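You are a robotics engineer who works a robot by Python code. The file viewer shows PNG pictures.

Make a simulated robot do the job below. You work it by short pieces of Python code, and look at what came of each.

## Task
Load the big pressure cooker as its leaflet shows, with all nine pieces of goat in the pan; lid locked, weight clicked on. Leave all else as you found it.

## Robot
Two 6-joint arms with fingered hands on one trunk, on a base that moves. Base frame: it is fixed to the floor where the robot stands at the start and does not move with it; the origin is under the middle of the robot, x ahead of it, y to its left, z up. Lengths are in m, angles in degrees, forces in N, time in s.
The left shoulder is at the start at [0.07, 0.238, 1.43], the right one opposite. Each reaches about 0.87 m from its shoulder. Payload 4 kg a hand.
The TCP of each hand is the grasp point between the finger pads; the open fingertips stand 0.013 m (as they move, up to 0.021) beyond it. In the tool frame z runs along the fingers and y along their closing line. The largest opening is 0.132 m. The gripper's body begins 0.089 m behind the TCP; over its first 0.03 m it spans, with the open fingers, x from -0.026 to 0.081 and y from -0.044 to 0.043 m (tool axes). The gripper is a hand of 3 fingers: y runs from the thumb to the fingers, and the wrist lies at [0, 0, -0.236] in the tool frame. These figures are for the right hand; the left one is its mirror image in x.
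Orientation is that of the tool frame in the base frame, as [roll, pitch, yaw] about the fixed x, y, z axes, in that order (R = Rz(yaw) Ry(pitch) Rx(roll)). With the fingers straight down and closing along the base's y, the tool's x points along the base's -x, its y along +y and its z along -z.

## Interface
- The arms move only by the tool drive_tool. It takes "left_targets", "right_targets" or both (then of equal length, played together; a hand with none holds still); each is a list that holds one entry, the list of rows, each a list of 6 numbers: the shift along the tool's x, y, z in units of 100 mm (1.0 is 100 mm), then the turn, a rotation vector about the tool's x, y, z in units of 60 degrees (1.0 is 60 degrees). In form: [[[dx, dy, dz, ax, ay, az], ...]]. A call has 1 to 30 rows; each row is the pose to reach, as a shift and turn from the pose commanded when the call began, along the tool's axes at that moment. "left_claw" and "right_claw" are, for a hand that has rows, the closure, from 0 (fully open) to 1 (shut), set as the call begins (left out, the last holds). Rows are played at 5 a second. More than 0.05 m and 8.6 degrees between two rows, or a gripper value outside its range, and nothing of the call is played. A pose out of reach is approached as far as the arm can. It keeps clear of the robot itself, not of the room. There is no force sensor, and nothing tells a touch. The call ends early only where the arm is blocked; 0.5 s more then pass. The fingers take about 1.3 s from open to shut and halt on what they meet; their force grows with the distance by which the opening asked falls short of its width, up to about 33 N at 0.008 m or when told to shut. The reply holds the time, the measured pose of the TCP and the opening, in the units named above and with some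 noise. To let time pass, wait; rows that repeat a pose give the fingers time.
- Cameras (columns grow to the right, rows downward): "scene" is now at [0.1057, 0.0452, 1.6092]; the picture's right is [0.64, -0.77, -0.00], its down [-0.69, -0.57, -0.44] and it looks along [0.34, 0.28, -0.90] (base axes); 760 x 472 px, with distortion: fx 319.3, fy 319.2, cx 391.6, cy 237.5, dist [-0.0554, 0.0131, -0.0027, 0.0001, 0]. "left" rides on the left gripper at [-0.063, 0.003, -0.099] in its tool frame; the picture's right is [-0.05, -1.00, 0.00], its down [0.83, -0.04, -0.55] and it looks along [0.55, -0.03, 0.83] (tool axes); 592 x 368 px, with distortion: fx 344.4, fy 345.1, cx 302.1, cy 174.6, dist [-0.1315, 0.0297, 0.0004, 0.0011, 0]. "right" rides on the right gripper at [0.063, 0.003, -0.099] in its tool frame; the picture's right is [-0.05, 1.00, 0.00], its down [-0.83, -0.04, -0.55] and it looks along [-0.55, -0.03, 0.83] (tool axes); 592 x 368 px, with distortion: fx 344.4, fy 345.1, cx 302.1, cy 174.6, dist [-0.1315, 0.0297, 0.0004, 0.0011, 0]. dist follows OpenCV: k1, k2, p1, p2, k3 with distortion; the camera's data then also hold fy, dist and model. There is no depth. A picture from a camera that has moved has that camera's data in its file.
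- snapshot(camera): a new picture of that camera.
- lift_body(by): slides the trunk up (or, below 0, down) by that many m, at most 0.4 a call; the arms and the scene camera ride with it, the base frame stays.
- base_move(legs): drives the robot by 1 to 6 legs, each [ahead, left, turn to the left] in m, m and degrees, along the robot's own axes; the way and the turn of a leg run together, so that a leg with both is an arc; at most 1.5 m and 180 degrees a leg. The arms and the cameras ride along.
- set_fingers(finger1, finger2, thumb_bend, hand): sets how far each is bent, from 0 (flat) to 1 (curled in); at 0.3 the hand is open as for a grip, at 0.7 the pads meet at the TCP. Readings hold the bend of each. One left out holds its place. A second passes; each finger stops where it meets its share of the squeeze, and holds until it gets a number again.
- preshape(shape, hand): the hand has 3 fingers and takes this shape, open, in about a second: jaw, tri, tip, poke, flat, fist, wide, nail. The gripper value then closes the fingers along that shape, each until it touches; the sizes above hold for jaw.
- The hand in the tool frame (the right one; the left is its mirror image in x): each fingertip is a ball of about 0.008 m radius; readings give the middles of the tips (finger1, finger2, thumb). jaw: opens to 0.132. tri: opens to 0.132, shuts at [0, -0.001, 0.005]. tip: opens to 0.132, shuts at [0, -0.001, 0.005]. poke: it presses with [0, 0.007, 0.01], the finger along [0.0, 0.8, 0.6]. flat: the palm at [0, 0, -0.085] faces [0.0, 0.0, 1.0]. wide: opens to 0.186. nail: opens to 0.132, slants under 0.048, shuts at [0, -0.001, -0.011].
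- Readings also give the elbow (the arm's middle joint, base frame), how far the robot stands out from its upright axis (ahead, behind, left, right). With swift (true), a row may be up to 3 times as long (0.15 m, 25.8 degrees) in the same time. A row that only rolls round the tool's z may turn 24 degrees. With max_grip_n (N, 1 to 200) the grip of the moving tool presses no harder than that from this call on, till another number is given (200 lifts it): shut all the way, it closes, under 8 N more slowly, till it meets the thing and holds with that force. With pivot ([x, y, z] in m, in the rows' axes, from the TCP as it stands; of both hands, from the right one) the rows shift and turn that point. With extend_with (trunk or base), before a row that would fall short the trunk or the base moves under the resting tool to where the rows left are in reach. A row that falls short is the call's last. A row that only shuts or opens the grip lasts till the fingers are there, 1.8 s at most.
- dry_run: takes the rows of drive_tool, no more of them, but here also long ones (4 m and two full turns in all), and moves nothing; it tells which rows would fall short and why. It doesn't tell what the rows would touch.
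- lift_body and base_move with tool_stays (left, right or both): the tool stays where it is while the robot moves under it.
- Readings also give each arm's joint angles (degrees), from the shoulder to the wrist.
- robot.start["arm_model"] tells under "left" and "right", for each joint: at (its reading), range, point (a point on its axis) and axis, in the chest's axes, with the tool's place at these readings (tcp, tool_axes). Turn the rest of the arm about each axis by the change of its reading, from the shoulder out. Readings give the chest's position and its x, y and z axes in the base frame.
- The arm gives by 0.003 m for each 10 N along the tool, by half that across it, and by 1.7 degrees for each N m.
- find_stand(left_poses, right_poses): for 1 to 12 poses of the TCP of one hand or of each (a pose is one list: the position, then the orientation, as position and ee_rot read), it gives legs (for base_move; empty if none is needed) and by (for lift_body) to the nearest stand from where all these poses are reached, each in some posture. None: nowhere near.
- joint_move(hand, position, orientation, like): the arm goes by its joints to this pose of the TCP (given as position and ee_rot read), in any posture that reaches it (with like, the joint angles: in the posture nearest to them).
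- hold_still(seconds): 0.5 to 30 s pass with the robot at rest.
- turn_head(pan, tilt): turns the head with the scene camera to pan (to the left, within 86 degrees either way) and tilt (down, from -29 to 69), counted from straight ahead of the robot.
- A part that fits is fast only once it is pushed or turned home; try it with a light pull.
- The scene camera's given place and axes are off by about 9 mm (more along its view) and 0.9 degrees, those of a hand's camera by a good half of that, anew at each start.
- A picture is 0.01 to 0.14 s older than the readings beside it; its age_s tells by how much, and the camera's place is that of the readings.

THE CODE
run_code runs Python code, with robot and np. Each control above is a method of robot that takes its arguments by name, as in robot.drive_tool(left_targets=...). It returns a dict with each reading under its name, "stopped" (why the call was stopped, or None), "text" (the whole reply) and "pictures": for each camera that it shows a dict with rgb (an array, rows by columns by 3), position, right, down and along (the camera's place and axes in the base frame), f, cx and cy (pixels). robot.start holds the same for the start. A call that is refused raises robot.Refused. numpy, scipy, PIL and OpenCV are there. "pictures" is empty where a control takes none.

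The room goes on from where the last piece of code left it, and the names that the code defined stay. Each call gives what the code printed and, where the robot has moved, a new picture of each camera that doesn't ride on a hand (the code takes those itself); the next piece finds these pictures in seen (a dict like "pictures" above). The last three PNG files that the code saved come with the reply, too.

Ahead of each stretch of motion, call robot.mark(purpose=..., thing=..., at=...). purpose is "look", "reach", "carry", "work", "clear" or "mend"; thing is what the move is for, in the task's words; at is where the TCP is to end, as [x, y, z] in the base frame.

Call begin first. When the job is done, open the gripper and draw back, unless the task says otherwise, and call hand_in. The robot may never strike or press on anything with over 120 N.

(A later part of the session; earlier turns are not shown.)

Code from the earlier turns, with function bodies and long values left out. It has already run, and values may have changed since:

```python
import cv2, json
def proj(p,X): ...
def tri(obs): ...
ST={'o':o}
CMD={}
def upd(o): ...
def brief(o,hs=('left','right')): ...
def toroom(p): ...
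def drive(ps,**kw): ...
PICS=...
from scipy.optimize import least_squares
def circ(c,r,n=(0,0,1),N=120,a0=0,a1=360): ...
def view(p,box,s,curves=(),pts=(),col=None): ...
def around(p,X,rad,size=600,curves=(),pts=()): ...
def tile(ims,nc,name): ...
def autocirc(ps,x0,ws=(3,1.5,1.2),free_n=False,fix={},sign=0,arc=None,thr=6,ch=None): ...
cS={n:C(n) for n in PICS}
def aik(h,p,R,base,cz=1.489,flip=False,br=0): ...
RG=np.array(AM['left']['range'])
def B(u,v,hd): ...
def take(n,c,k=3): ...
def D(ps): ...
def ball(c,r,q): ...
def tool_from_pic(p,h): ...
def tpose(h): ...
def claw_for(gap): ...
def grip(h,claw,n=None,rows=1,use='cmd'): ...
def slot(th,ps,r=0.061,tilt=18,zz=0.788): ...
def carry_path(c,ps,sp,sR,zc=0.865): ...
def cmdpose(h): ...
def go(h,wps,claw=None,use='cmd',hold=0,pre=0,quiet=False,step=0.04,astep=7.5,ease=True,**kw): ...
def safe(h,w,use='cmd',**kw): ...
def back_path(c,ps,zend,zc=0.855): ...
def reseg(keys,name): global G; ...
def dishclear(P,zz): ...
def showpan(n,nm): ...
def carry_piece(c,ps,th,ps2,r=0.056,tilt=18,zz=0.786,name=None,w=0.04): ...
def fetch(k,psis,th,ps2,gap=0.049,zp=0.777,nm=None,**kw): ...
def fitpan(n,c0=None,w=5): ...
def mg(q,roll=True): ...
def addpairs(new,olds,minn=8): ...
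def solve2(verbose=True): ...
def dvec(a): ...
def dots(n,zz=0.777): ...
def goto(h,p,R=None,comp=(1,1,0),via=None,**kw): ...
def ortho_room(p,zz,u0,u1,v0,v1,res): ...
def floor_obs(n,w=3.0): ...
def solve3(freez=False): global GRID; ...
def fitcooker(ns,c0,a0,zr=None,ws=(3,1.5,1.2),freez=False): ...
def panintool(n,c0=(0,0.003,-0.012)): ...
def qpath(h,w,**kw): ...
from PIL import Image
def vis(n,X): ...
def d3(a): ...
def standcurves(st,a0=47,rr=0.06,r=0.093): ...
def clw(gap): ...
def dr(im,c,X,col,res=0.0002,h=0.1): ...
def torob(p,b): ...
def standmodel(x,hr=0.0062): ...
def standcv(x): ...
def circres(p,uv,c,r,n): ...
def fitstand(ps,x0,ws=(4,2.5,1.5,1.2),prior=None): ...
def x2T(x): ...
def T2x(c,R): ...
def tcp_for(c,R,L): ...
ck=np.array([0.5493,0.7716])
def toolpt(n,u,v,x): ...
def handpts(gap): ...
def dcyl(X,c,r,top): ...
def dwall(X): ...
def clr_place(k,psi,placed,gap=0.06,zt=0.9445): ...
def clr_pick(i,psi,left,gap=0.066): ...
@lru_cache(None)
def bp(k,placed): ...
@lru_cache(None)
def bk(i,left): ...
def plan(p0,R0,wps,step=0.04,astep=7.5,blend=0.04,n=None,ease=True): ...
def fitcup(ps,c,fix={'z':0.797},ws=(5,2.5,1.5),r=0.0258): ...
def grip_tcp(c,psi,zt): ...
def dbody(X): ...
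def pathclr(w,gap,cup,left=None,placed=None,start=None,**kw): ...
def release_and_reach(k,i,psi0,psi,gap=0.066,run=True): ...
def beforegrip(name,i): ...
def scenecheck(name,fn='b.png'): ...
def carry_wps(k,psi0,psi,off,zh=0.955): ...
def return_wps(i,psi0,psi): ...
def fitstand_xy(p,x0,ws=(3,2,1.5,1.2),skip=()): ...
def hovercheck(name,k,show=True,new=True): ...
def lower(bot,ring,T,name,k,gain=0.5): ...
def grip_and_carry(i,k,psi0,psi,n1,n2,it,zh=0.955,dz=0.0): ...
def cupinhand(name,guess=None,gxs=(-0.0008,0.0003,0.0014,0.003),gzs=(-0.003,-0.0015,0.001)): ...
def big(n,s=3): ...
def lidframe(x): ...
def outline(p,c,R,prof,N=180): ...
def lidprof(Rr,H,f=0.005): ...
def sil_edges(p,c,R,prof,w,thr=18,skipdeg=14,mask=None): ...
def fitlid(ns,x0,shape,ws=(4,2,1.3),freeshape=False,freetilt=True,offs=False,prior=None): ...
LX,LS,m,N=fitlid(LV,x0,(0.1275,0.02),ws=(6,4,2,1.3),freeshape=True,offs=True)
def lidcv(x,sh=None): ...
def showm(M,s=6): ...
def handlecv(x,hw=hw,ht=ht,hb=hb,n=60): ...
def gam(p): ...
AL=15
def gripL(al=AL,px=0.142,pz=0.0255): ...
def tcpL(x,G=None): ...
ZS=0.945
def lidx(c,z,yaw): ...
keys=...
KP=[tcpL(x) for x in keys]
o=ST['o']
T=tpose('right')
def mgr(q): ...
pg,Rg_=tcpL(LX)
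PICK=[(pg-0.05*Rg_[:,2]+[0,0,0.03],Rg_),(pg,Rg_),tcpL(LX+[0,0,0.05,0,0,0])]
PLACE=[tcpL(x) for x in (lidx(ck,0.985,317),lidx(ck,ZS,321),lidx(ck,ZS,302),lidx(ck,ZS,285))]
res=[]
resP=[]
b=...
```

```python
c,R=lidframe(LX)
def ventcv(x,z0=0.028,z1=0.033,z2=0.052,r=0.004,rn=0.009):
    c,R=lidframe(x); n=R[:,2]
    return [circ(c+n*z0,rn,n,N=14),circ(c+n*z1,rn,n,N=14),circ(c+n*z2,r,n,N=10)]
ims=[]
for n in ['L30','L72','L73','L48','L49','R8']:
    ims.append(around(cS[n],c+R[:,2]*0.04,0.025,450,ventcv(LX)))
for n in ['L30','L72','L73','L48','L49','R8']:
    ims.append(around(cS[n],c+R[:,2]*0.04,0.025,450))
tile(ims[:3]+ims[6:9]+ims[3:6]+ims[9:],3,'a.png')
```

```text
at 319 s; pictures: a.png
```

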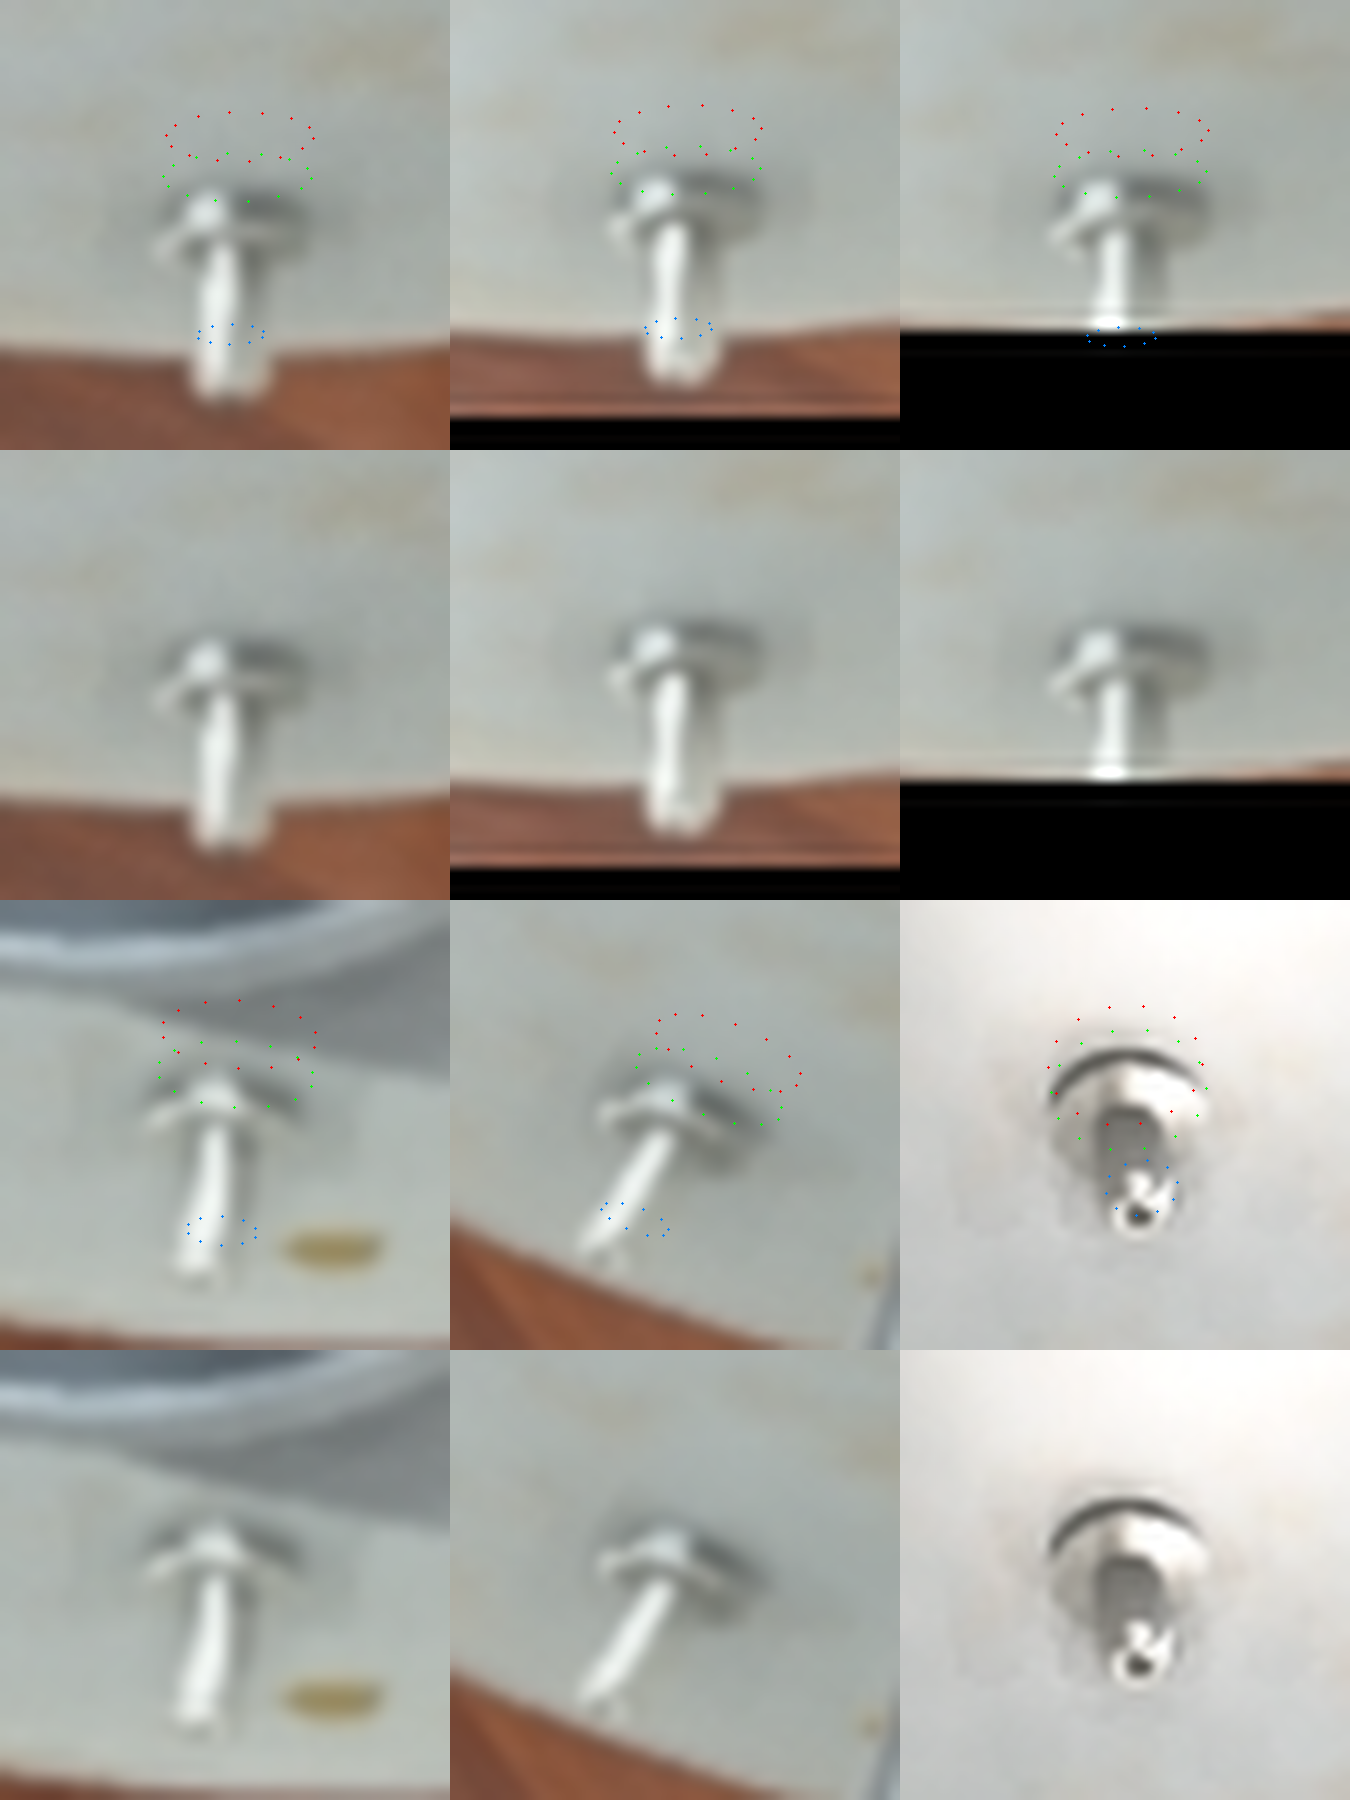

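```python
def ventcv(x,z0=0.037,z1=0.040,z2=0.059,r=0.0042,rn=0.009):
    c,R=lidframe(x); n=R[:,2]
    return [circ(c+n*z0,rn,n,N=14),circ(c+n*z1,rn,n,N=14),circ(c+n*z2,r,n,N=10)]
def gripV(az=22,zt=0.049,zf=0.008):
    e=d3(az); th=-e*0.0125+[0,0,zt]; fi=e*0.1345+[0,0,zf]
    y=(fi-th)/np.linalg.norm(fi-th); zt_=np.cross(np.cross(y,[0,0,-1]),y); zt_/=np.linalg.norm(zt_); Rg=np.c_[np.cross(y,zt_),y,zt_]
    return (th+fi)/2-0.0045*zt_,Rg
GV=gripV(); print(GV[0],np.degrees(np.arcsin(GV[1][2,1])))
pg,Rg_=tcpL(LX,GV); print(pg,Rg_[:,2],toroom(pg-0.236*Rg_[:,2]),(pg-0.236*Rg_[:,2])[2])
PICK=[(pg-0.05*Rg_[:,2],Rg_),(pg,Rg_),tcpL(LX+[0,0,0.04,0,0,0],GV)]
PLACE=[tcpL(x,GV) for x in (lidx(ck,0.985,317),lidx(ck,ZS,322),lidx(ck,ZS,302),lidx(ck,ZS,285))]
def colu(u,hd): 
    h=np.radians(hd); return u+max(-0.06*np.cos(h)-s*0.1*np.sin(h) for s in(-1,1))
r1=[];r2=[];r3=[]
for u in (0.1,0.15,0.19,0.22,0.25):
  for v in np.arange(-0.1,0.61,0.05):
    for hd in range(-60,21,10):
      if colu(u,hd)>0.215: continue
      for czz in (1.22,1.27,1.32,1.37,1.42,1.476):
        b=B(u,v,hd); m1=min(mg(aik('left',p,R,b,czz)) for p,R in PICK); m2=min(mg(aik('left',p,R,b,czz)) for p,R in PLACE)
        k=(u,round(float(v),2),hd,czz); r1.append((round(float(m1),1),*k)); r2.append((round(float(m2),1),*k)); r3.append((round(float(min(m1,m2)),1),*k))
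for r in (r1,r2,r3): r.sort(reverse=True)
for czz in (1.22,1.27,1.32,1.37,1.42,1.476):
    print(czz,'pick',[r for r in r1 if r[4]==czz][:3],'\n   place',[r for r in r2 if r[4]==czz][:3],'\n   both',[r for r in r3 if r[4]==czz][:3])
```

```text
[0.0577 0.0233 0.0328] -15.584401166904446
[0.8175 0.4273 0.8357] [-0.0231  0.1289 -0.9914] [0.9022 0.1436] 1.0696784834966893
1.22 pick [(17.7, 0.1, 0.0, -50, 1.22), (17.1, 0.15, -0.1, -40, 1.22), (16.4, 0.1, 0.15, -60, 1.22)] 
   place [(-0.6, 0.25, -0.1, -10, 1.22), (-2.1, 0.19, -0.05, -20, 1.22), (-3.2, 0.1, 0.55, -60, 1.22)] 
   both [(-0.6, 0.25, -0.1, -10, 1.22), (-2.1, 0.19, -0.05, -20, 1.22), (-3.6, 0.22, -0.05, -10, 1.22)]
1.27 pick [(21.9, 0.15, -0.1, -40, 1.27), (20.9, 0.1, 0.15, -60, 1.27), (20.4, 0.15, 0.05, -50, 1.27)] 
   place [(4.1, 0.25, -0.1, -10, 1.27), (3.0, 0.1, 0.55, -60, 1.27), (2.3, 0.19, -0.05, -20, 1.27)] 
   both [(4.1, 0.25, -0.1, -10, 1.27), (2.3, 0.19, -0.05, -20, 1.27), (1.0, 0.22, -0.05, -10, 1.27)]
1.32 pick [(25.0, 0.15, 0.05, -50, 1.32), (24.0, 0.19, -0.05, -40, 1.32), (21.9, 0.15, 0.2, -60, 1.32)] 
   place [(6.5, 0.1, 0.55, -60, 1.32), (3.7, 0.19, 0.0, -20, 1.32), (3.7, 0.1, 0.1, -30, 1.32)] 
   both [(3.7, 0.19, 0.0, -20, 1.32), (1.9, 0.25, -0.05, -10, 1.32), (1.7, 0.22, -0.05, -10, 1.32)]
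1.37 pick [(24.5, 0.19, 0.0, -40, 1.37), (23.7, 0.19, -0.05, -40, 1.37), (21.9, 0.15, 0.15, -60, 1.37)] 
   place [(11.3, 0.1, 0.4, -50, 1.37), (9.9, 0.15, 0.45, -50, 1.37), (9.8, 0.19, 0.35, -40, 1.37)] 
   both [(8.5, 0.25, -0.05, -10, 1.37), (8.4, 0.22, 0.0, -20, 1.37), (7.1, 0.22, -0.05, -20, 1.37)]
1.42 pick [(14.6, 0.19, 0.0, -40, 1.42), (13.9, 0.19, 0.05, -40, 1.42), (13.5, 0.19, -0.05, -40, 1.42)] 
   place [(15.4, 0.1, 0.2, -40, 1.42), (14.4, 0.15, 0.3, -40, 1.42), (14.4, 0.15, 0.1, -30, 1.42)] 
   both [(-99.0, 0.25, 0.6, 10, 1.42), (-99.0, 0.25, 0.6, 0, 1.42), (-99.0, 0.25, 0.6, -10, 1.42)]
1.476 pick [(-99.0, 0.25, 0.6, 10, 1.476), (-99.0, 0.25, 0.6, 0, 1.476), (-99.0, 0.25, 0.6, -10, 1.476)] 
   place [(21.4, 0.1, 0.5, -60, 1.476), (21.3, 0.15, 0.25, -40, 1.476), (21.0, 0.1, 0.35, -50, 1.476)] 
   both [(-99.0, 0.25, 0.6, 10, 1.476), (-99.0, 0.25, 0.6, 0, 1.476), (-99.0, 0.25, 0.6, -10, 1.476)]
at 319 s; pictures: none, as the robot has not moved
```

```python
def legclr(u,v,hd):
    h=np.radians(hd); f=np.array([np.cos(h),np.sin(h)]); l=np.array([-f[1],f[0]]); m=9
    for P in ((0.305,-0.145),(0.375,-0.145),(0.305,-0.215),(0.375,-0.215)):
        d=np.array(P)-[u,v]; m=min(m,np.hypot(max(d@f-0.23,0),max(abs(d@l)-0.24,0)))
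    return m
r3=[]
for u in (0.12,0.15,0.17,0.19,0.21):
  for v in np.arange(0.05,0.46,0.025):
    for hd in range(-60,-19,5):
      if colu(u,hd)>0.222 or legclr(u,v,hd)<0.04: continue
      b=B(u,v,hd)
      m1=[min(mg(aik('left',p,R,b,czz)) for p,R in PICK) for czz in (1.30,1.34,1.38)]; m2=min(mg(aik('left',p,R,b,1.48)) for p,R in PLACE)
      r3.append((round(float(min(max(m1),m2)),1),u,round(float(v),3),hd,np.round(m1,0).tolist(),round(float(m2),0),round(legclr(u,v,hd),3),round(colu(u,hd),3)))
r3.sort(reverse=True)
for r in r3[:20]: print(r)
```

```text
(15.2, 0.19, 0.175, -35, [11.0, 15.0, 4.0], 17.0, np.float64(0.048), np.float64(0.198))
(14.9, 0.21, 0.225, -35, [11.0, 15.0, 4.0], 18.0, np.float64(0.061), np.float64(0.218))
(14.8, 0.17, 0.175, -35, [15.0, 6.0, -99.0], 22.0, np.float64(0.064), np.float64(0.178))
(14.4, 0.19, 0.225, -35, [14.0, 6.0, -99.0], 22.0, np.float64(0.076), np.float64(0.198))
(14.2, 0.15, 0.175, -40, [14.0, 5.0, -99.0], 15.0, np.float64(0.094), np.float64(0.168))
(14.1, 0.21, 0.2, -35, [9.0, 16.0, 10.0], 14.0, np.float64(0.046), np.float64(0.218))
(14.0, 0.21, 0.225, -30, [14.0, 4.0, -99.0], 14.0, np.float64(0.05), np.float64(0.208))
(14.0, 0.17, 0.225, -40, [15.0, 6.0, -99.0], 14.0, np.float64(0.111), np.float64(0.188))
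(13.8, 0.17, 0.15, -35, [14.0, 10.0, -99.0], 20.0, np.float64(0.05), np.float64(0.178))
(13.5, 0.19, 0.275, -40, [14.0, 3.0, -99.0], 16.0, np.float64(0.128), np.float64(0.208))
(12.7, 0.21, 0.25, -35, [13.0, 10.0, -99.0], 22.0, np.float64(0.08), np.float64(0.218))
(12.6, 0.19, 0.2, -35, [13.0, 11.0, -99.0], 20.0, np.float64(0.062), np.float64(0.198))
(12.5, 0.21, 0.275, -35, [13.0, 1.0, -99.0], 17.0, np.float64(0.102), np.float64(0.218))
(12.0, 0.15, 0.15, -40, [15.0, 9.0, -99.0], 12.0, np.float64(0.078), np.float64(0.168))
(11.5, 0.19, 0.25, -40, [13.0, 11.0, -99.0], 12.0, np.float64(0.112), np.float64(0.208))
(11.1, 0.17, 0.2, -40, [13.0, 11.0, -99.0], 11.0, np.float64(0.095), np.float64(0.188))
(10.8, 0.17, 0.2, -35, [11.0, -99.0, -99.0], 21.0, np.float64(0.078), np.float64(0.178))
(10.5, 0.15, 0.2, -40, [11.0, -99.0, -99.0], 17.0, np.float64(0.11), np.float64(0.168))
(10.3, 0.19, 0.2, -30, [10.0, -99.0, -99.0], 15.0, np.float64(0.042), np.float64(0.188))
(10.3, 0.17, 0.25, -40, [10.0, -99.0, -99.0], 17.0, np.float64(0.127), np.float64(0.188))
at 319 s; pictures: none, as the robot has not moved
```

```python
Lst=B(0.19,0.195,-35)
robot.mark(purpose="reach",thing="lid",at=[*pg])
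o=drive([Lst])
b=o['robot x, y, heading']; cz0=o['chest position'][2]; DZ=cz0-1.32
for p,R in PICK: print(aik('left',p,R,b,1.32).round(0))
for p,R in PLACE: print(aik('left',p,R,b,1.48).round(0))
pre=pg-0.055*Rg_[:,2]
w=[(pre+[0,0,DZ],Rg_)]
qpath('left',w); print(CMD['left'][0],pre+[0,0,DZ])
take('S47','scene')
if safe('left',w):
    go('left',w,claw=clw(0.152))
    take('L79','left')
    o=upd(robot.lift_body(by=-DZ)); CMD.clear(); brief(o)
    take('L80','left'); take('S48','scene')
    print(o['left_fingertips'])
    tile([view(cS['L80'],np.array([0,0,592,368]),2.5,lidcv(LX)+handlecv(LX)+ventcv(LX))],1,'a.png')
    tile([view(cS['L79'],np.array([0,0,592,368]),2.5,lidcv(LX)+handlecv(LX)+ventcv(LX))],1,'b.png')
```

```text
legs [[0.056, 0.001, -13.1]]
t 321.2 stopped None base [0.1239, 0.2419, -18.3] chestz 1.4754
  left [0.7047, 0.6303, 1.0483] [-179.8, 0.1, 3.7] gap 0.0553 q [3.0, 56.7, 0.0, 85.3, 56.5, -90.3, -71.6]
  right [0.5717, -0.1598, 1.0865] [179.8, 2.8, 161.4] gap 0.1322 q [26.9, 0.7, 0.0, 90.9, 1.0, -114.8, -89.8]
[  43.   13.    0.   52.    2.  -99. -134.]
[  44.   13.    0.   43.    2.  -90. -134.]
[  43.   14.    0.   52.    3.  -97. -134.]
[ -9.  64.   0.  74.  63. -90. -17.]
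[ -2.  57.   0.  65.  55. -90. -19.]
[-10.  58.   0.  77.  53. -87. -28.]
[-18.  61.   0.  86.  53. -83. -36.]
n 10 qmin [   7.   13.    0.   53.    2. -105. -134.] qmax [ 43.  52.   0.  83.  51. -94. -76.] jump 7.8
[0.7049 0.6315 1.049 ] [0.8187 0.4202 1.0456]
rows 10 worst 0.0000 margin 9.7 maxjump 8.0 q_end [  42.   14.    0.   55.    3. -101. -134.]
left t 323.8 at [0.8195 0.4198 1.0454] err mm [ 0.8 -0.3 -0.3] rot err [ 0.1   0.   -0.13] gap 0.1469 q [41.5, 13.7, 0.0, 56.9, 3.1, -101.5, -133.8] chest 1.4754
t 326.3 stopped None base [0.1238, 0.242, -18.3] chestz 1.3208
  left [0.8173, 0.4203, 0.8921] [-176.5, 6.9, -53.2] gap 0.1469 q [41.3, 13.8, 0.0, 57.2, 3.2, -101.6, -133.7]
  right [0.57, -0.1595, 0.9324] [179.7, 3.0, 161.4] gap 0.1322 q [26.9, 0.6, 0.0, 91.0, 0.9, -114.9, -89.8]
[[-0.0121, 0.0842, 0.0003], [0.0118, 0.0836, -0.0018], [0.0001, -0.087, -0.0006]]
at 326 s; pictures: scene, a.png, b.png
```

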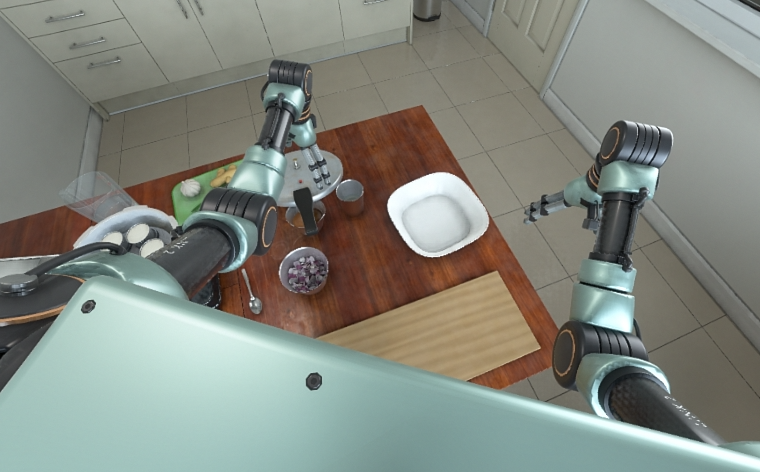

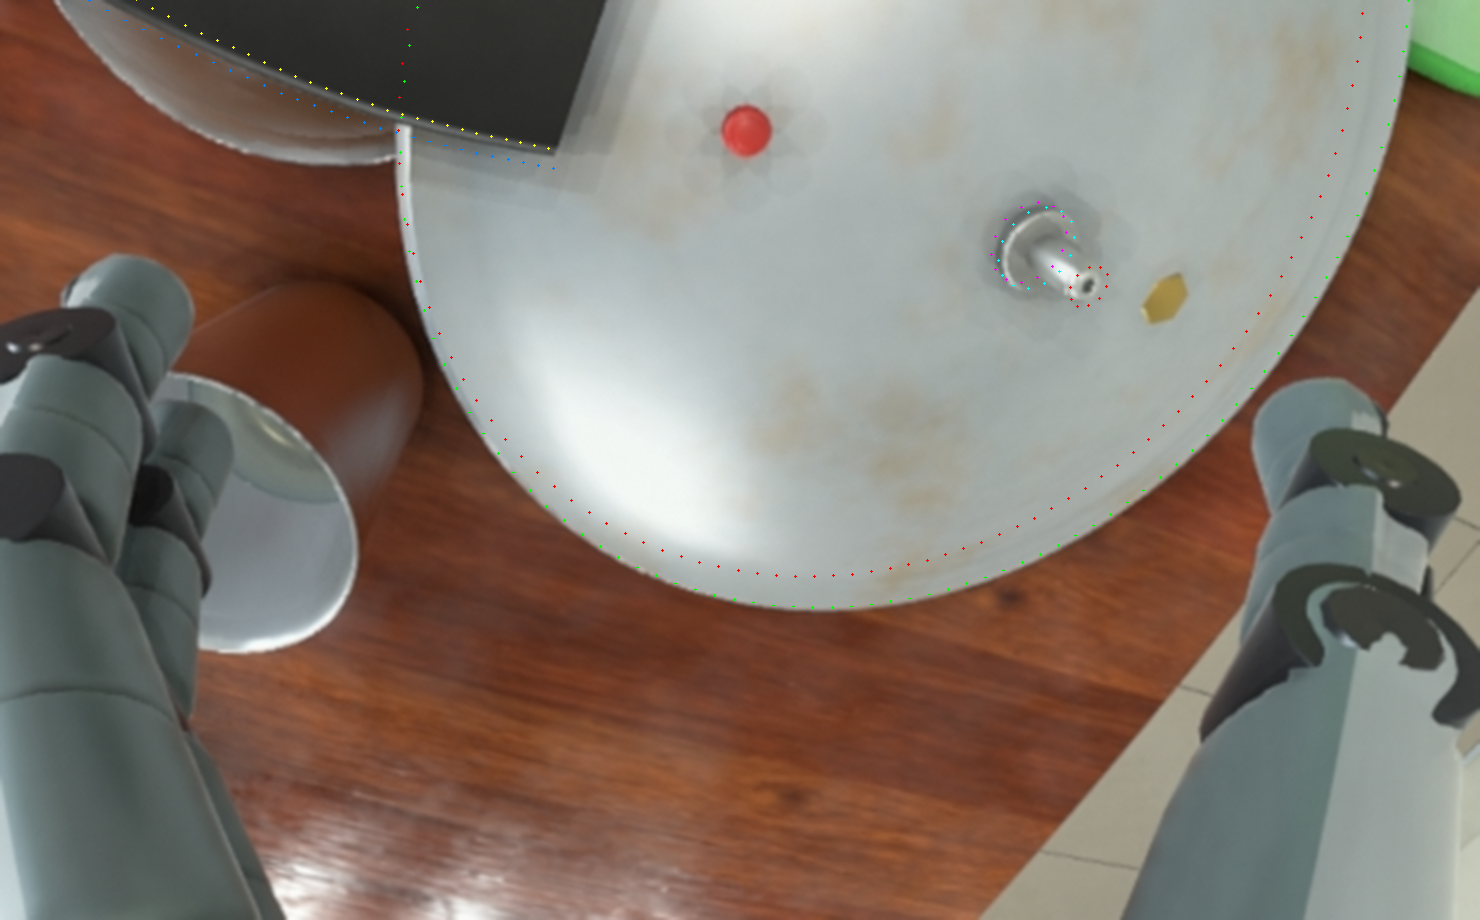

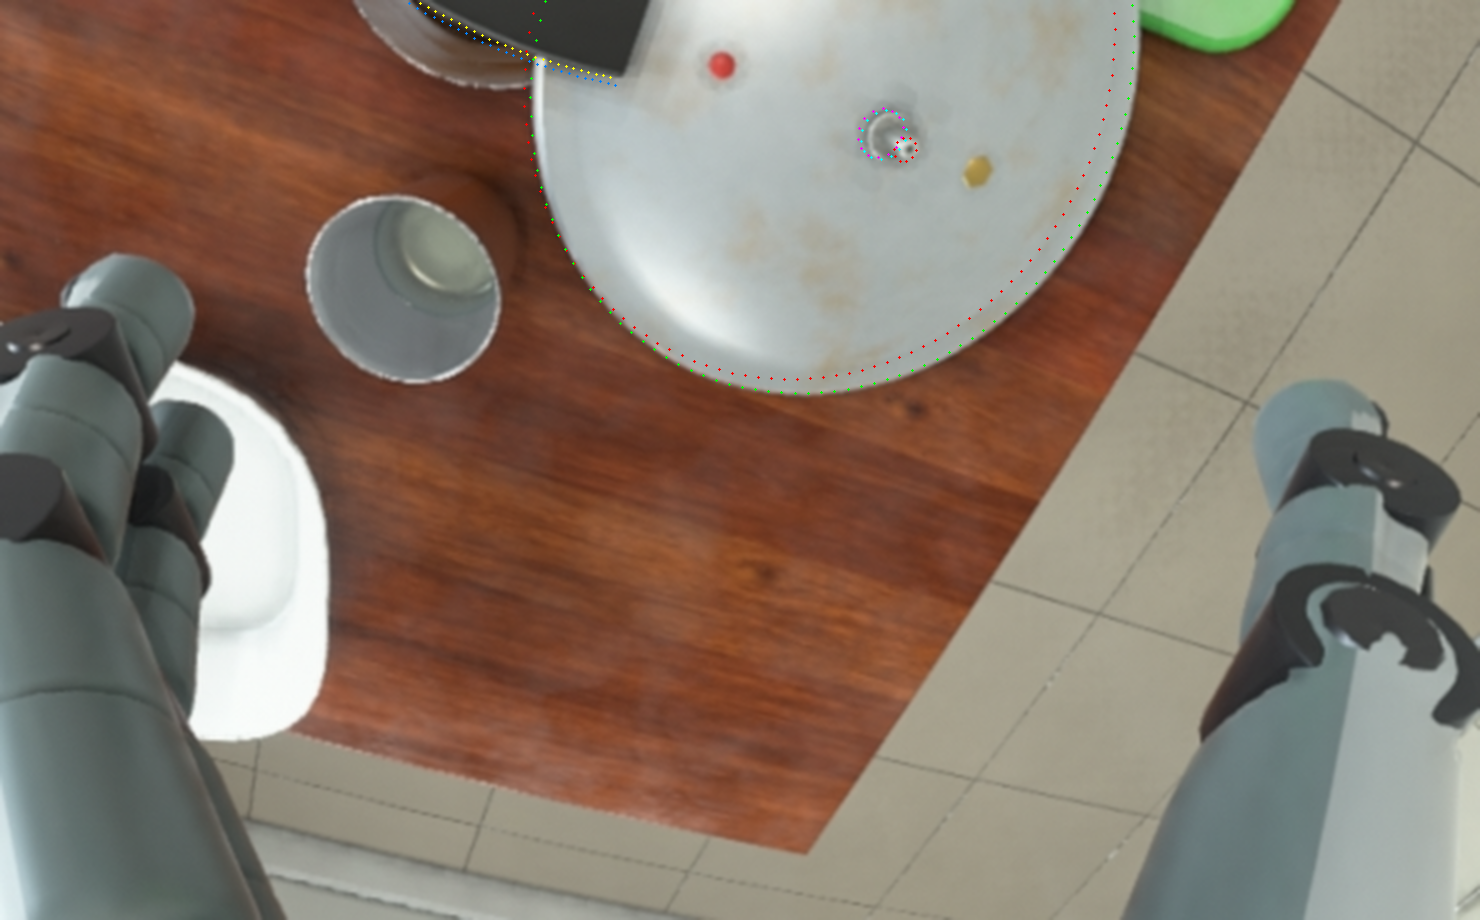

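```python
def blob(p,X,kind,rad=0.012):
    uv=proj(p,X)[0]; d=np.dot(np.array(X)-p['position'],p['along']); h=max(3,int(p['f']*rad/d)); im=p['rgb'].astype(float); H,W=im.shape[:2]
    x0,x1,y0,y1=int(uv[0])-h,int(uv[0])+h+1,int(uv[1])-h,int(uv[1])+h+1
    if d<0.03 or x0<0 or y0<0 or x1>W or y1>H: return None
    s=im[y0:y1,x0:x1]; m=(s[...,0]-s[...,1]) if kind=='red' else (s[...,1]-s[...,2])
    m=m-np.median(m); top=m.max()
    if top<(25 if kind=='red' else 18): return None
    wgt=np.clip((m-0.35*top)/(0.3*top),0,1); yy,xx=np.mgrid[y0:y1,x0:x1]
    return np.array([(wgt*xx).sum(),(wgt*yy).sum()])/wgt.sum()
c,R=lidframe(LX)
for kind,g in (('red',[0.062,0,0.034]),('brass',[-0.038,0,0.036])):
    ob=[(cS[n],*u) for n in ['R7','R8','L30','L72','L48','L79','L80','S3','S6','S8','S46'] for u in [blob(cS[n],c+R@g,kind)] if u is not None]
    X,r_=tri(ob); print(kind,(R.T@(X-c)).round(4),r_)
X,r_=tri([(cS['L80'],1087/2.5-.3,286/2.5-.3),(cS['L79'],907/2.5-.3,149/2.5-.3),(cS['R8'],1316/3-.33,609/3-.33)]); print('vent',(R.T@(X-c)).round(4),r_)
print('katori',autocirc([cS[n] for n in ('L79','L80','R7')],(0.712,0.43,0.8227,0.0515),ws=(4,2,1.5),sign=-1,ch=2,thr=10))
ft=autocirc([cS[n] for n in ('L79','L80')],(0.7573,0.3114,0.8443,0.0366),ws=(5,3,1.5),sign=-1,ch=2,thr=10); print('tumbler',ft)
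```

```text
red [0.0675 0.0017 0.0348] [0.001, 0.0013, 0.0023, 0.0006, 0.0013, 0.0007, 0.001, 0.0008]
brass [-0.0449 -0.0006  0.0367] [0.0009, 0.0021, 0.0023, 0.0009, 0.0015, 0.0005, 0.0011, 0.0014, 0.0013, 0.0016]
vent [-0.001   0.0002  0.0574] [0.0001, 0.0008, 0.0007]
katori (array([0.7117, 0.4304, 0.8247, 0.0524]), 0.31, 100)
tumbler (array([0.7596, 0.315 , 0.8499, 0.0352]), 0.32, 172)
at 326 s; pictures: none, as the robot has not moved
```

```python
RED=np.array([0.0675,0,0.0348]); BRS=np.array([-0.045,0,0.0367]); VT=np.array([0,0,0.058])
def fitlid6(ns,x0,ws=(4,2,1.3),extra=(),prior=(20,20,20,1,1,0.01),thr=18,wpt=2.5):
    x=np.array(x0,float); pr=lidprof(*LS)
    for w in ws:
        c,R=lidframe(x); obs=[]; pts=list(extra)
        for n in ns:
            p=cS[n]; e=sil_edges(p,c,R,pr,w*(1 if n[0]!='S' else 0.7),thr=thr)
            for j in range(4):
                uv=np.array([u for jj,u in e if jj==j])
                if len(uv): obs.append((p,j,uv))
            for kind,g in (('red',RED),('brass',BRS)):
                u=blob(p,c+R@g,kind)
                if u is not None: pts.append((p,g,u))
        def f(y):
            c,R=lidframe(y); res=[circres(p,uv,c+R[:,2]*pr[j][1],pr[j][0],R[:,2]) for p,j,uv in obs]
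            for p,g,u in pts:
                for _ in range(6): res.append((proj(p,c+R@g)[0]-u)*wpt/2.5)
            res.append((y-x0)*np.array(prior)); return np.concatenate(res)
        s=least_squares(f,x,loss='cauchy',f_scale=0.6,x_scale=[.001]*3+[.01,.01,1]); x=s.x
    c,R=lidframe(x)
    print(' lid',x[:3].round(4),'tilt',np.degrees(x[3:5]).round(2),'yaw',x[5].round(1),'res',np.median(abs(s.fun)).round(2),'edges',sum(len(o[2]) for o in obs),'pts',[(proj(p,c+R@g)[0]-u).round(1).tolist() for p,g,u in pts])
    return x
LX[5]=196.6
vt80=(cS['L80'],VT,np.array([1087/2.5-.3,286/2.5-.3])); vt79=(cS['L79'],VT,np.array([907/2.5-.3,149/2.5-.3]))
xa=fitlid6(['L80'],LX,extra=[vt80]); xb=fitlid6(['L79'],LX,extra=[vt79]); xc=fitlid6(['L79','L80'],LX,extra=[vt79,vt80]); xd=fitlid6(['S47'],LX)
print(np.degrees(LX[3:5]))
KAT=np.array([0.712,0.430,0.8235,0.052]); TUM=np.array([0.7590,0.3140,0.848,0.036])
def dring(X,c): return np.hypot(np.linalg.norm(X[:,:2]-c[:2],axis=1)-c[3],np.maximum(X[:,2]-c[2],0))
for az in (19,21,23,25):
    G=gripV(az); p,R=tcpL(xa,G); c,Rl=lidframe(xa)
    out=[]
    for ty,tz in ((0.085,-0.0005),(0.080,0.002),(0.0755,0.004)):
        X=p+np.array([[-0.012,ty,tz],[0.012,ty,tz],[-0.012,ty-0.004,tz-0.022],[0.012,ty-0.004,tz-0.022]])@R.T; Xl=(X-c)@Rl
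        out.append((round((dring(X,KAT).min()-0.008)*1000,1),round((dring(X,TUM).min()-0.008)*1000,1),round((Xl[:,1].min()-0.008-0.023)*1000,1)))
    print(az,'bowl,tumbler,handle mm',out)
```

```text
lid [0.8577 0.4637 0.7917] tilt [-2.02 13.43] yaw 197.1 res 0.19 edges 103 pts [[0.2, 0.1], [-1.3, -0.0], [1.4, 0.8]]
 lid [0.8595 0.4647 0.79  ] tilt [-2.03 13.27] yaw 196.8 res 0.19 edges 102 pts [[0.5, 0.1], [-0.5, -0.0], [0.3, 0.7]]
 lid [0.8578 0.4642 0.7923] tilt [-2.12 13.71] yaw 197.2 res 0.24 edges 174 pts [[-0.3, -0.1], [2.1, -0.1], [-2.1, 0.2], [-0.3, 0.1], [0.1, 0.0], [2.7, 0.2]]
 lid [0.8584 0.4647 0.7892] tilt [-2.26 13.43] yaw 196.7 res 0.12 edges 143 pts [[-0.1, -0.3], [-0.1, -0.5]]
[-2.0228 13.7821]
19 bowl,tumbler,handle mm [(np.float64(2.1), np.float64(12.1), np.float64(4.6)), (np.float64(-0.0), np.float64(14.9), np.float64(2.8)), (np.float64(-1.8), np.float64(17.8), np.float64(1.2))]
21 bowl,tumbler,handle mm [(np.float64(1.6), np.float64(8.2), np.float64(9.5)), (np.float64(-0.6), np.float64(11.4), np.float64(7.5)), (np.float64(-2.1), np.float64(14.7), np.float64(5.8))]
23 bowl,tumbler,handle mm [(np.float64(3.5), np.float64(4.5), np.float64(14.3)), (np.float64(1.6), np.float64(8.3), np.float64(12.2)), (np.float64(0.6), np.float64(11.8), np.float64(10.3))]
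25 bowl,tumbler,handle mm [(np.float64(7.0), np.float64(1.3), np.float64(19.1)), (np.float64(5.3), np.float64(5.4), np.float64(16.8)), (np.float64(4.4), np.float64(9.3), np.float64(14.7))]
at 326 s; pictures: none, as the robot has not moved
```

```python
def gripV(az=24,zt=0.049,zf=0.008):
    e=d3(az); th=-e*0.0145+[0,0,zt]; fi=e*0.1345+[0,0,zf]
    y=(fi-th)/np.linalg.norm(fi-th); zt_=np.cross(np.cross(y,[0,0,-1]),y); zt_/=np.linalg.norm(zt_); Rg=np.c_[np.cross(y,zt_),y,zt_]
    return (th+fi)/2-0.0040*zt_,Rg
GV=gripV(); XL=(xa*2+xb)/3
pg,Rg_=tcpL(XL,GV); CMD['left']=cmdpose('left'); print(CMD['left'][0],tool_from_pic(PICS['L80'],'left')[0],pg)
w=[(pg-0.03*Rg_[:,2],Rg_,0.015),(pg,Rg_,0.01)]
qpath('left',w)
def tipsW(name):
    T=tool_from_pic(PICS[name],'left'); return T[0]+np.array(ST['o']['left_fingertips'])@T[1].T,T
if safe('left',w):
    o=go('left',w,claw=0.215)
    take('L81','left')
    x81=fitlid6(['L81'],XL); c,Rl=lidframe(x81); X,T=tipsW('L81'); Xl=(X-c)@Rl
    print('tips lid frame',Xl.round(4),'r',np.linalg.norm(Xl[:,:2],axis=1).round(4)); print('pipe in tool',(T[1].T@(c+Rl@[0,0,0.052]-T[0])).round(4))
    print('bowl',(dring(X,KAT)-0.008).round(4),'tumbler',(dring(X,TUM)-0.008).round(4))
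    tile([view(cS['L81'],np.array([0,0,592,368]),2.5,lidcv(x81)+ventcv(x81,z2=0.058)+[np.vstack([ball(x,0.008,cS['L81']) for x in X])])],1,'a.png')
```

```text
[0.8183 0.4195 0.8904] [0.818  0.4193 0.8925] [0.8211 0.4253 0.8347]
n 7 qmin [  43.   12.    0.   39.    1.  -99. -134.] qmax [  46.   13.    0.   52.    2.  -88. -131.] jump 3.3
rows 7 worst 0.0001 margin 14.3 maxjump 4.0 q_end [  44.   13.    0.   41.    2.  -89. -131.]
left t 328.2 at [0.8218 0.4244 0.8341] err mm [ 0.7 -1.  -0.5] rot err [ 0.2   0.29 -0.26] gap 0.1473 q [43.3, 12.9, 0.0, 43.5, 1.7, -90.5, -130.9] chest 1.3208
 lid [0.8584 0.4645 0.7907] tilt [-2.1  13.75] yaw 197.7 res 0.09 edges 75 pts [[-0.0, -0.0]]
tips lid frame [[ 0.1322  0.0449  0.0089]
 [ 0.1233  0.0671  0.0083]
 [-0.0162 -0.0052  0.0538]] r [0.1396 0.1404 0.017 ]
pipe in tool [-0.0016 -0.0649 -0.0026]
bowl [0.0034 0.0257 0.1197] tumbler [0.0249 0.0065 0.1612]
at 328 s; pictures: scene, a.png
```

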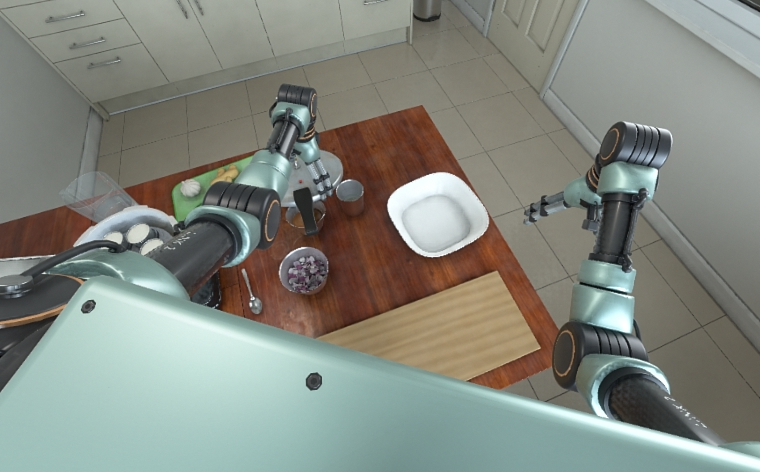

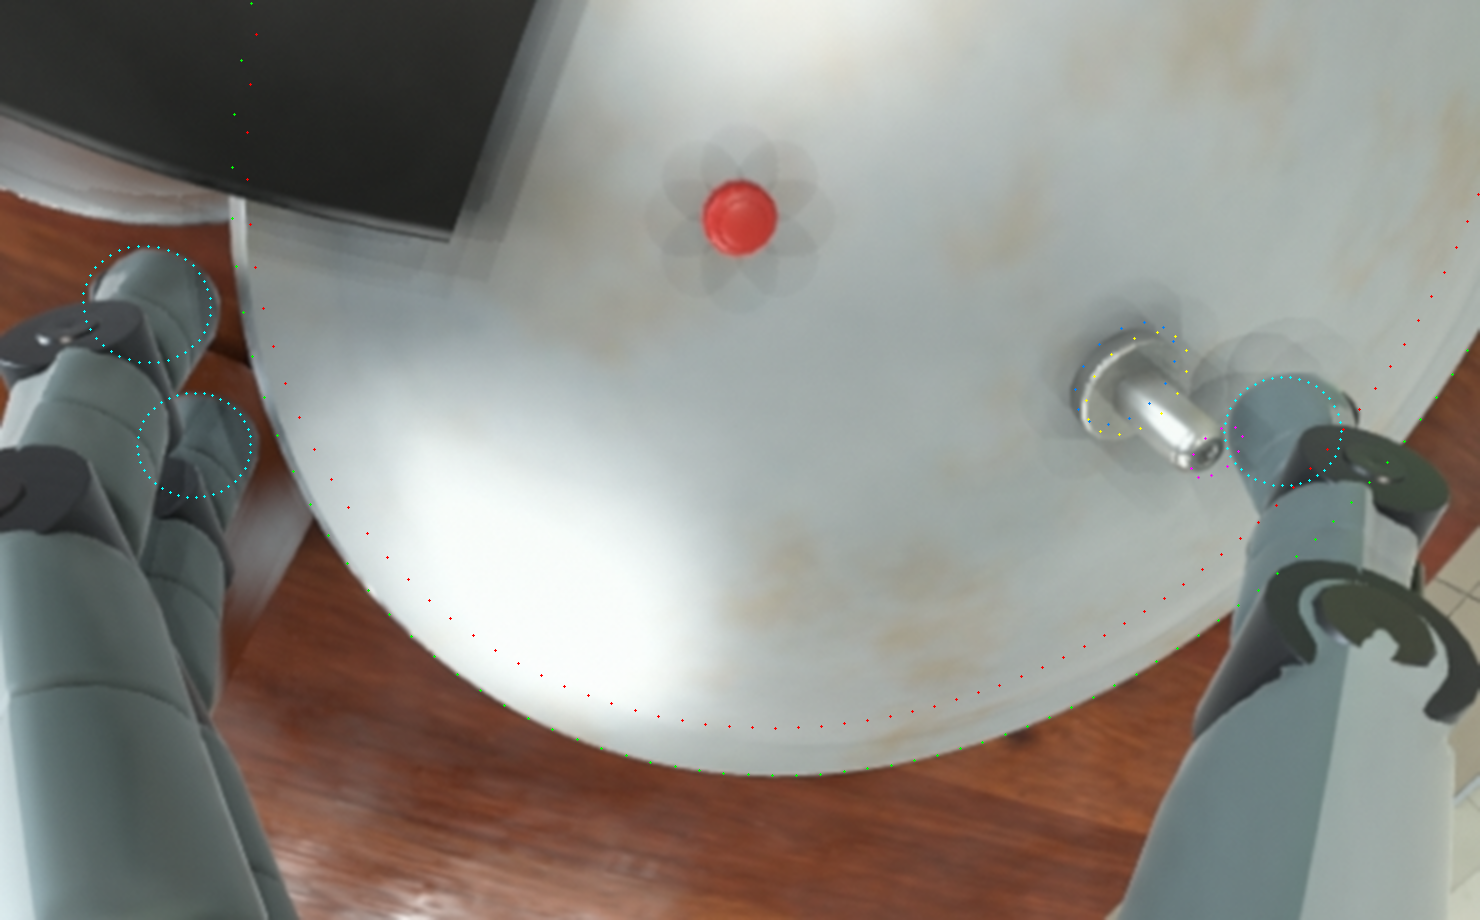

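```python
o=grip('left',1.0,200)
print(o['left_bend'])
take('L82','left')
x82=fitlid6(['L82'],x81); c,Rl=lidframe(x82); X,T=tipsW('L82'); Xl=(X-c)@Rl
print('tips lid frame',Xl.round(4),'r',np.linalg.norm(Xl[:,:2],axis=1).round(4)); print('pipe in tool',(T[1].T@(c+Rl@[0,0,0.052]-T[0])).round(4))
tile([view(cS['L82'],np.array([0,0,592,368]),2.5,lidcv(x82)+ventcv(x82,z2=0.058)+[np.vstack([ball(x,0.008,cS['L82']) for x in X])])],1,'a.png')
```

```text
grip: t 329.5 gap 0.13 tips [[-0.0123, 0.0729, 0.0052], [0.0126, 0.0735, 0.005], [-0.0002, -0.0768, 0.003]] 
[0.31, 0.3, 0.31]
 lid [0.8575 0.4672 0.7928] tilt [-2.6  13.76] yaw 199.3 res 0.09 edges 67 pts [[-0.0, -0.0]]
tips lid frame [[ 0.1257  0.0401  0.0067]
 [ 0.1172  0.0635  0.0065]
 [-0.0122 -0.0007  0.05  ]] r [0.132  0.1333 0.0122]
pipe in tool [-0.004  -0.0662 -0.0021]
at 329 s; pictures: scene, a.png
```

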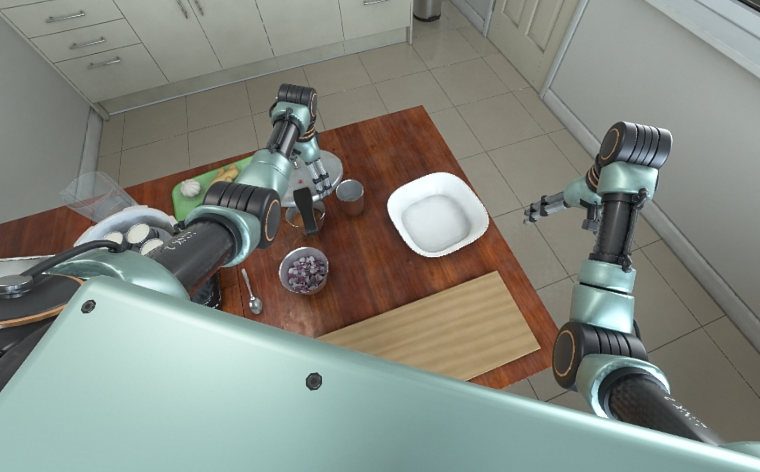

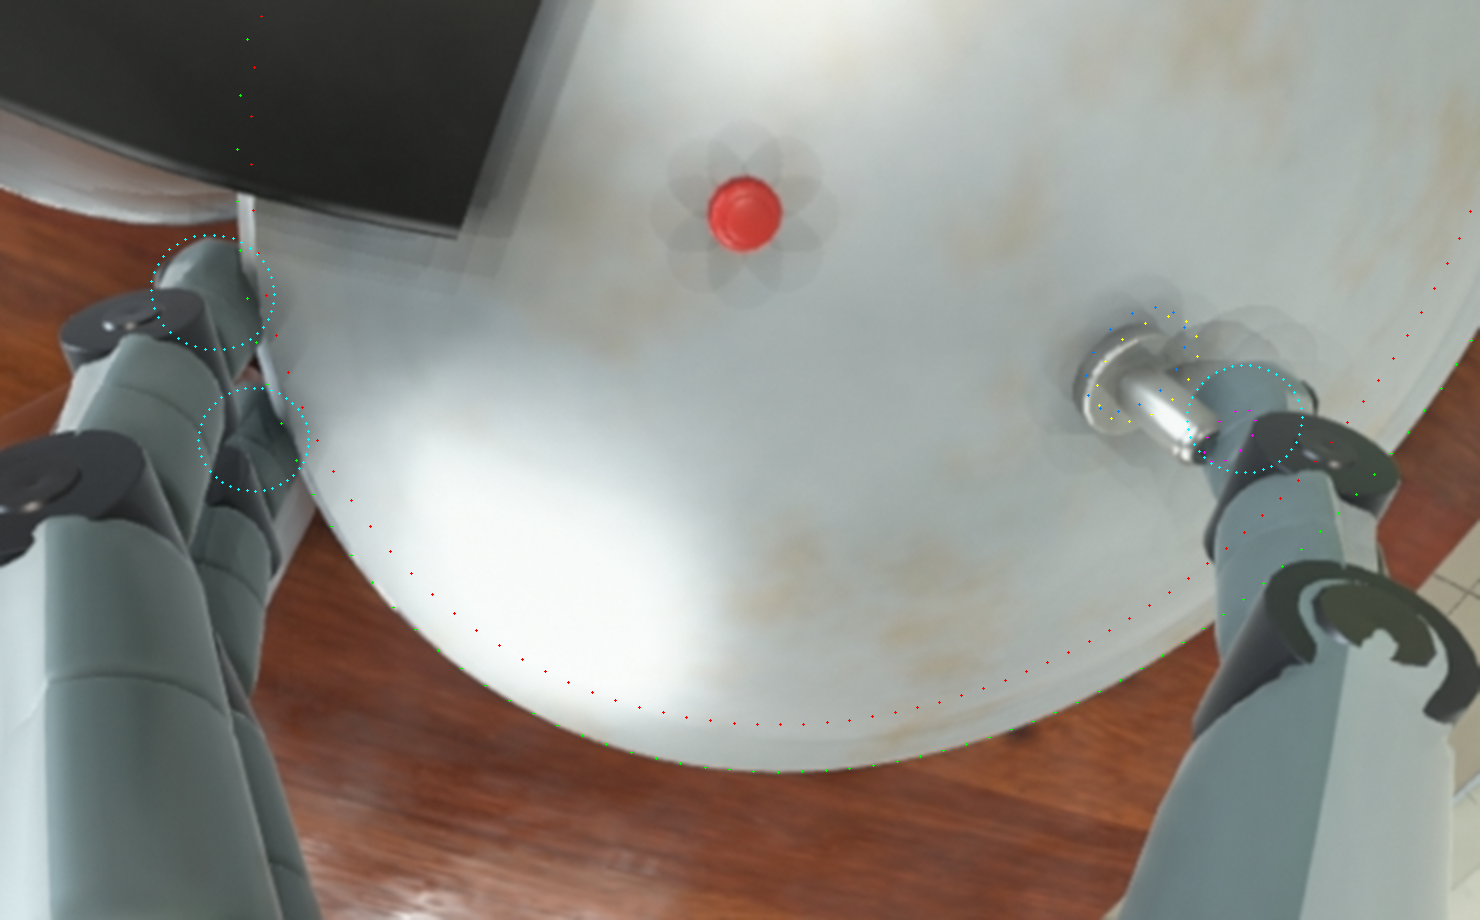

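```python
robot.mark(purpose="carry",thing="lid",at=[*tcpL(lidx(ck,ZS,317),GV)[0]])
p0,R0=CMD['left']
o=go('left',[(p0+[0,0,0.012],R0,0.006),(p0+[0,0,0.032],R0,0.012)])
print(o['left_fingertips'])
take('L83','left'); take('S49','scene')
a=PICS['L82']['rgb'].astype(np.uint8); b_=PICS['L83']['rgb'].astype(np.uint8)
ov=np.dstack([a.mean(2),b_.mean(2),b_.mean(2)]).astype(np.uint8)
Image.fromarray(np.vstack([cv2.resize(b_,None,fx=2,fy=2,interpolation=cv2.INTER_CUBIC),cv2.resize(ov,None,fx=2,fy=2,interpolation=cv2.INTER_CUBIC)])).save('a.png')
```

```text
left t 331.8 at [0.8222 0.4251 0.8671] err mm [ 1.1 -0.3  0.4] rot err [-0.15  0.32 -0.22] gap 0.1292 q [42.5, 13.6, 0.0, 50.7, 2.6, -96.9, -131.0] chest 1.3211
[[-0.0123, 0.0729, 0.0052], [0.0118, 0.0737, 0.0051], [-0.0002, -0.0768, 0.003]]
at 332 s; pictures: scene, a.png
```

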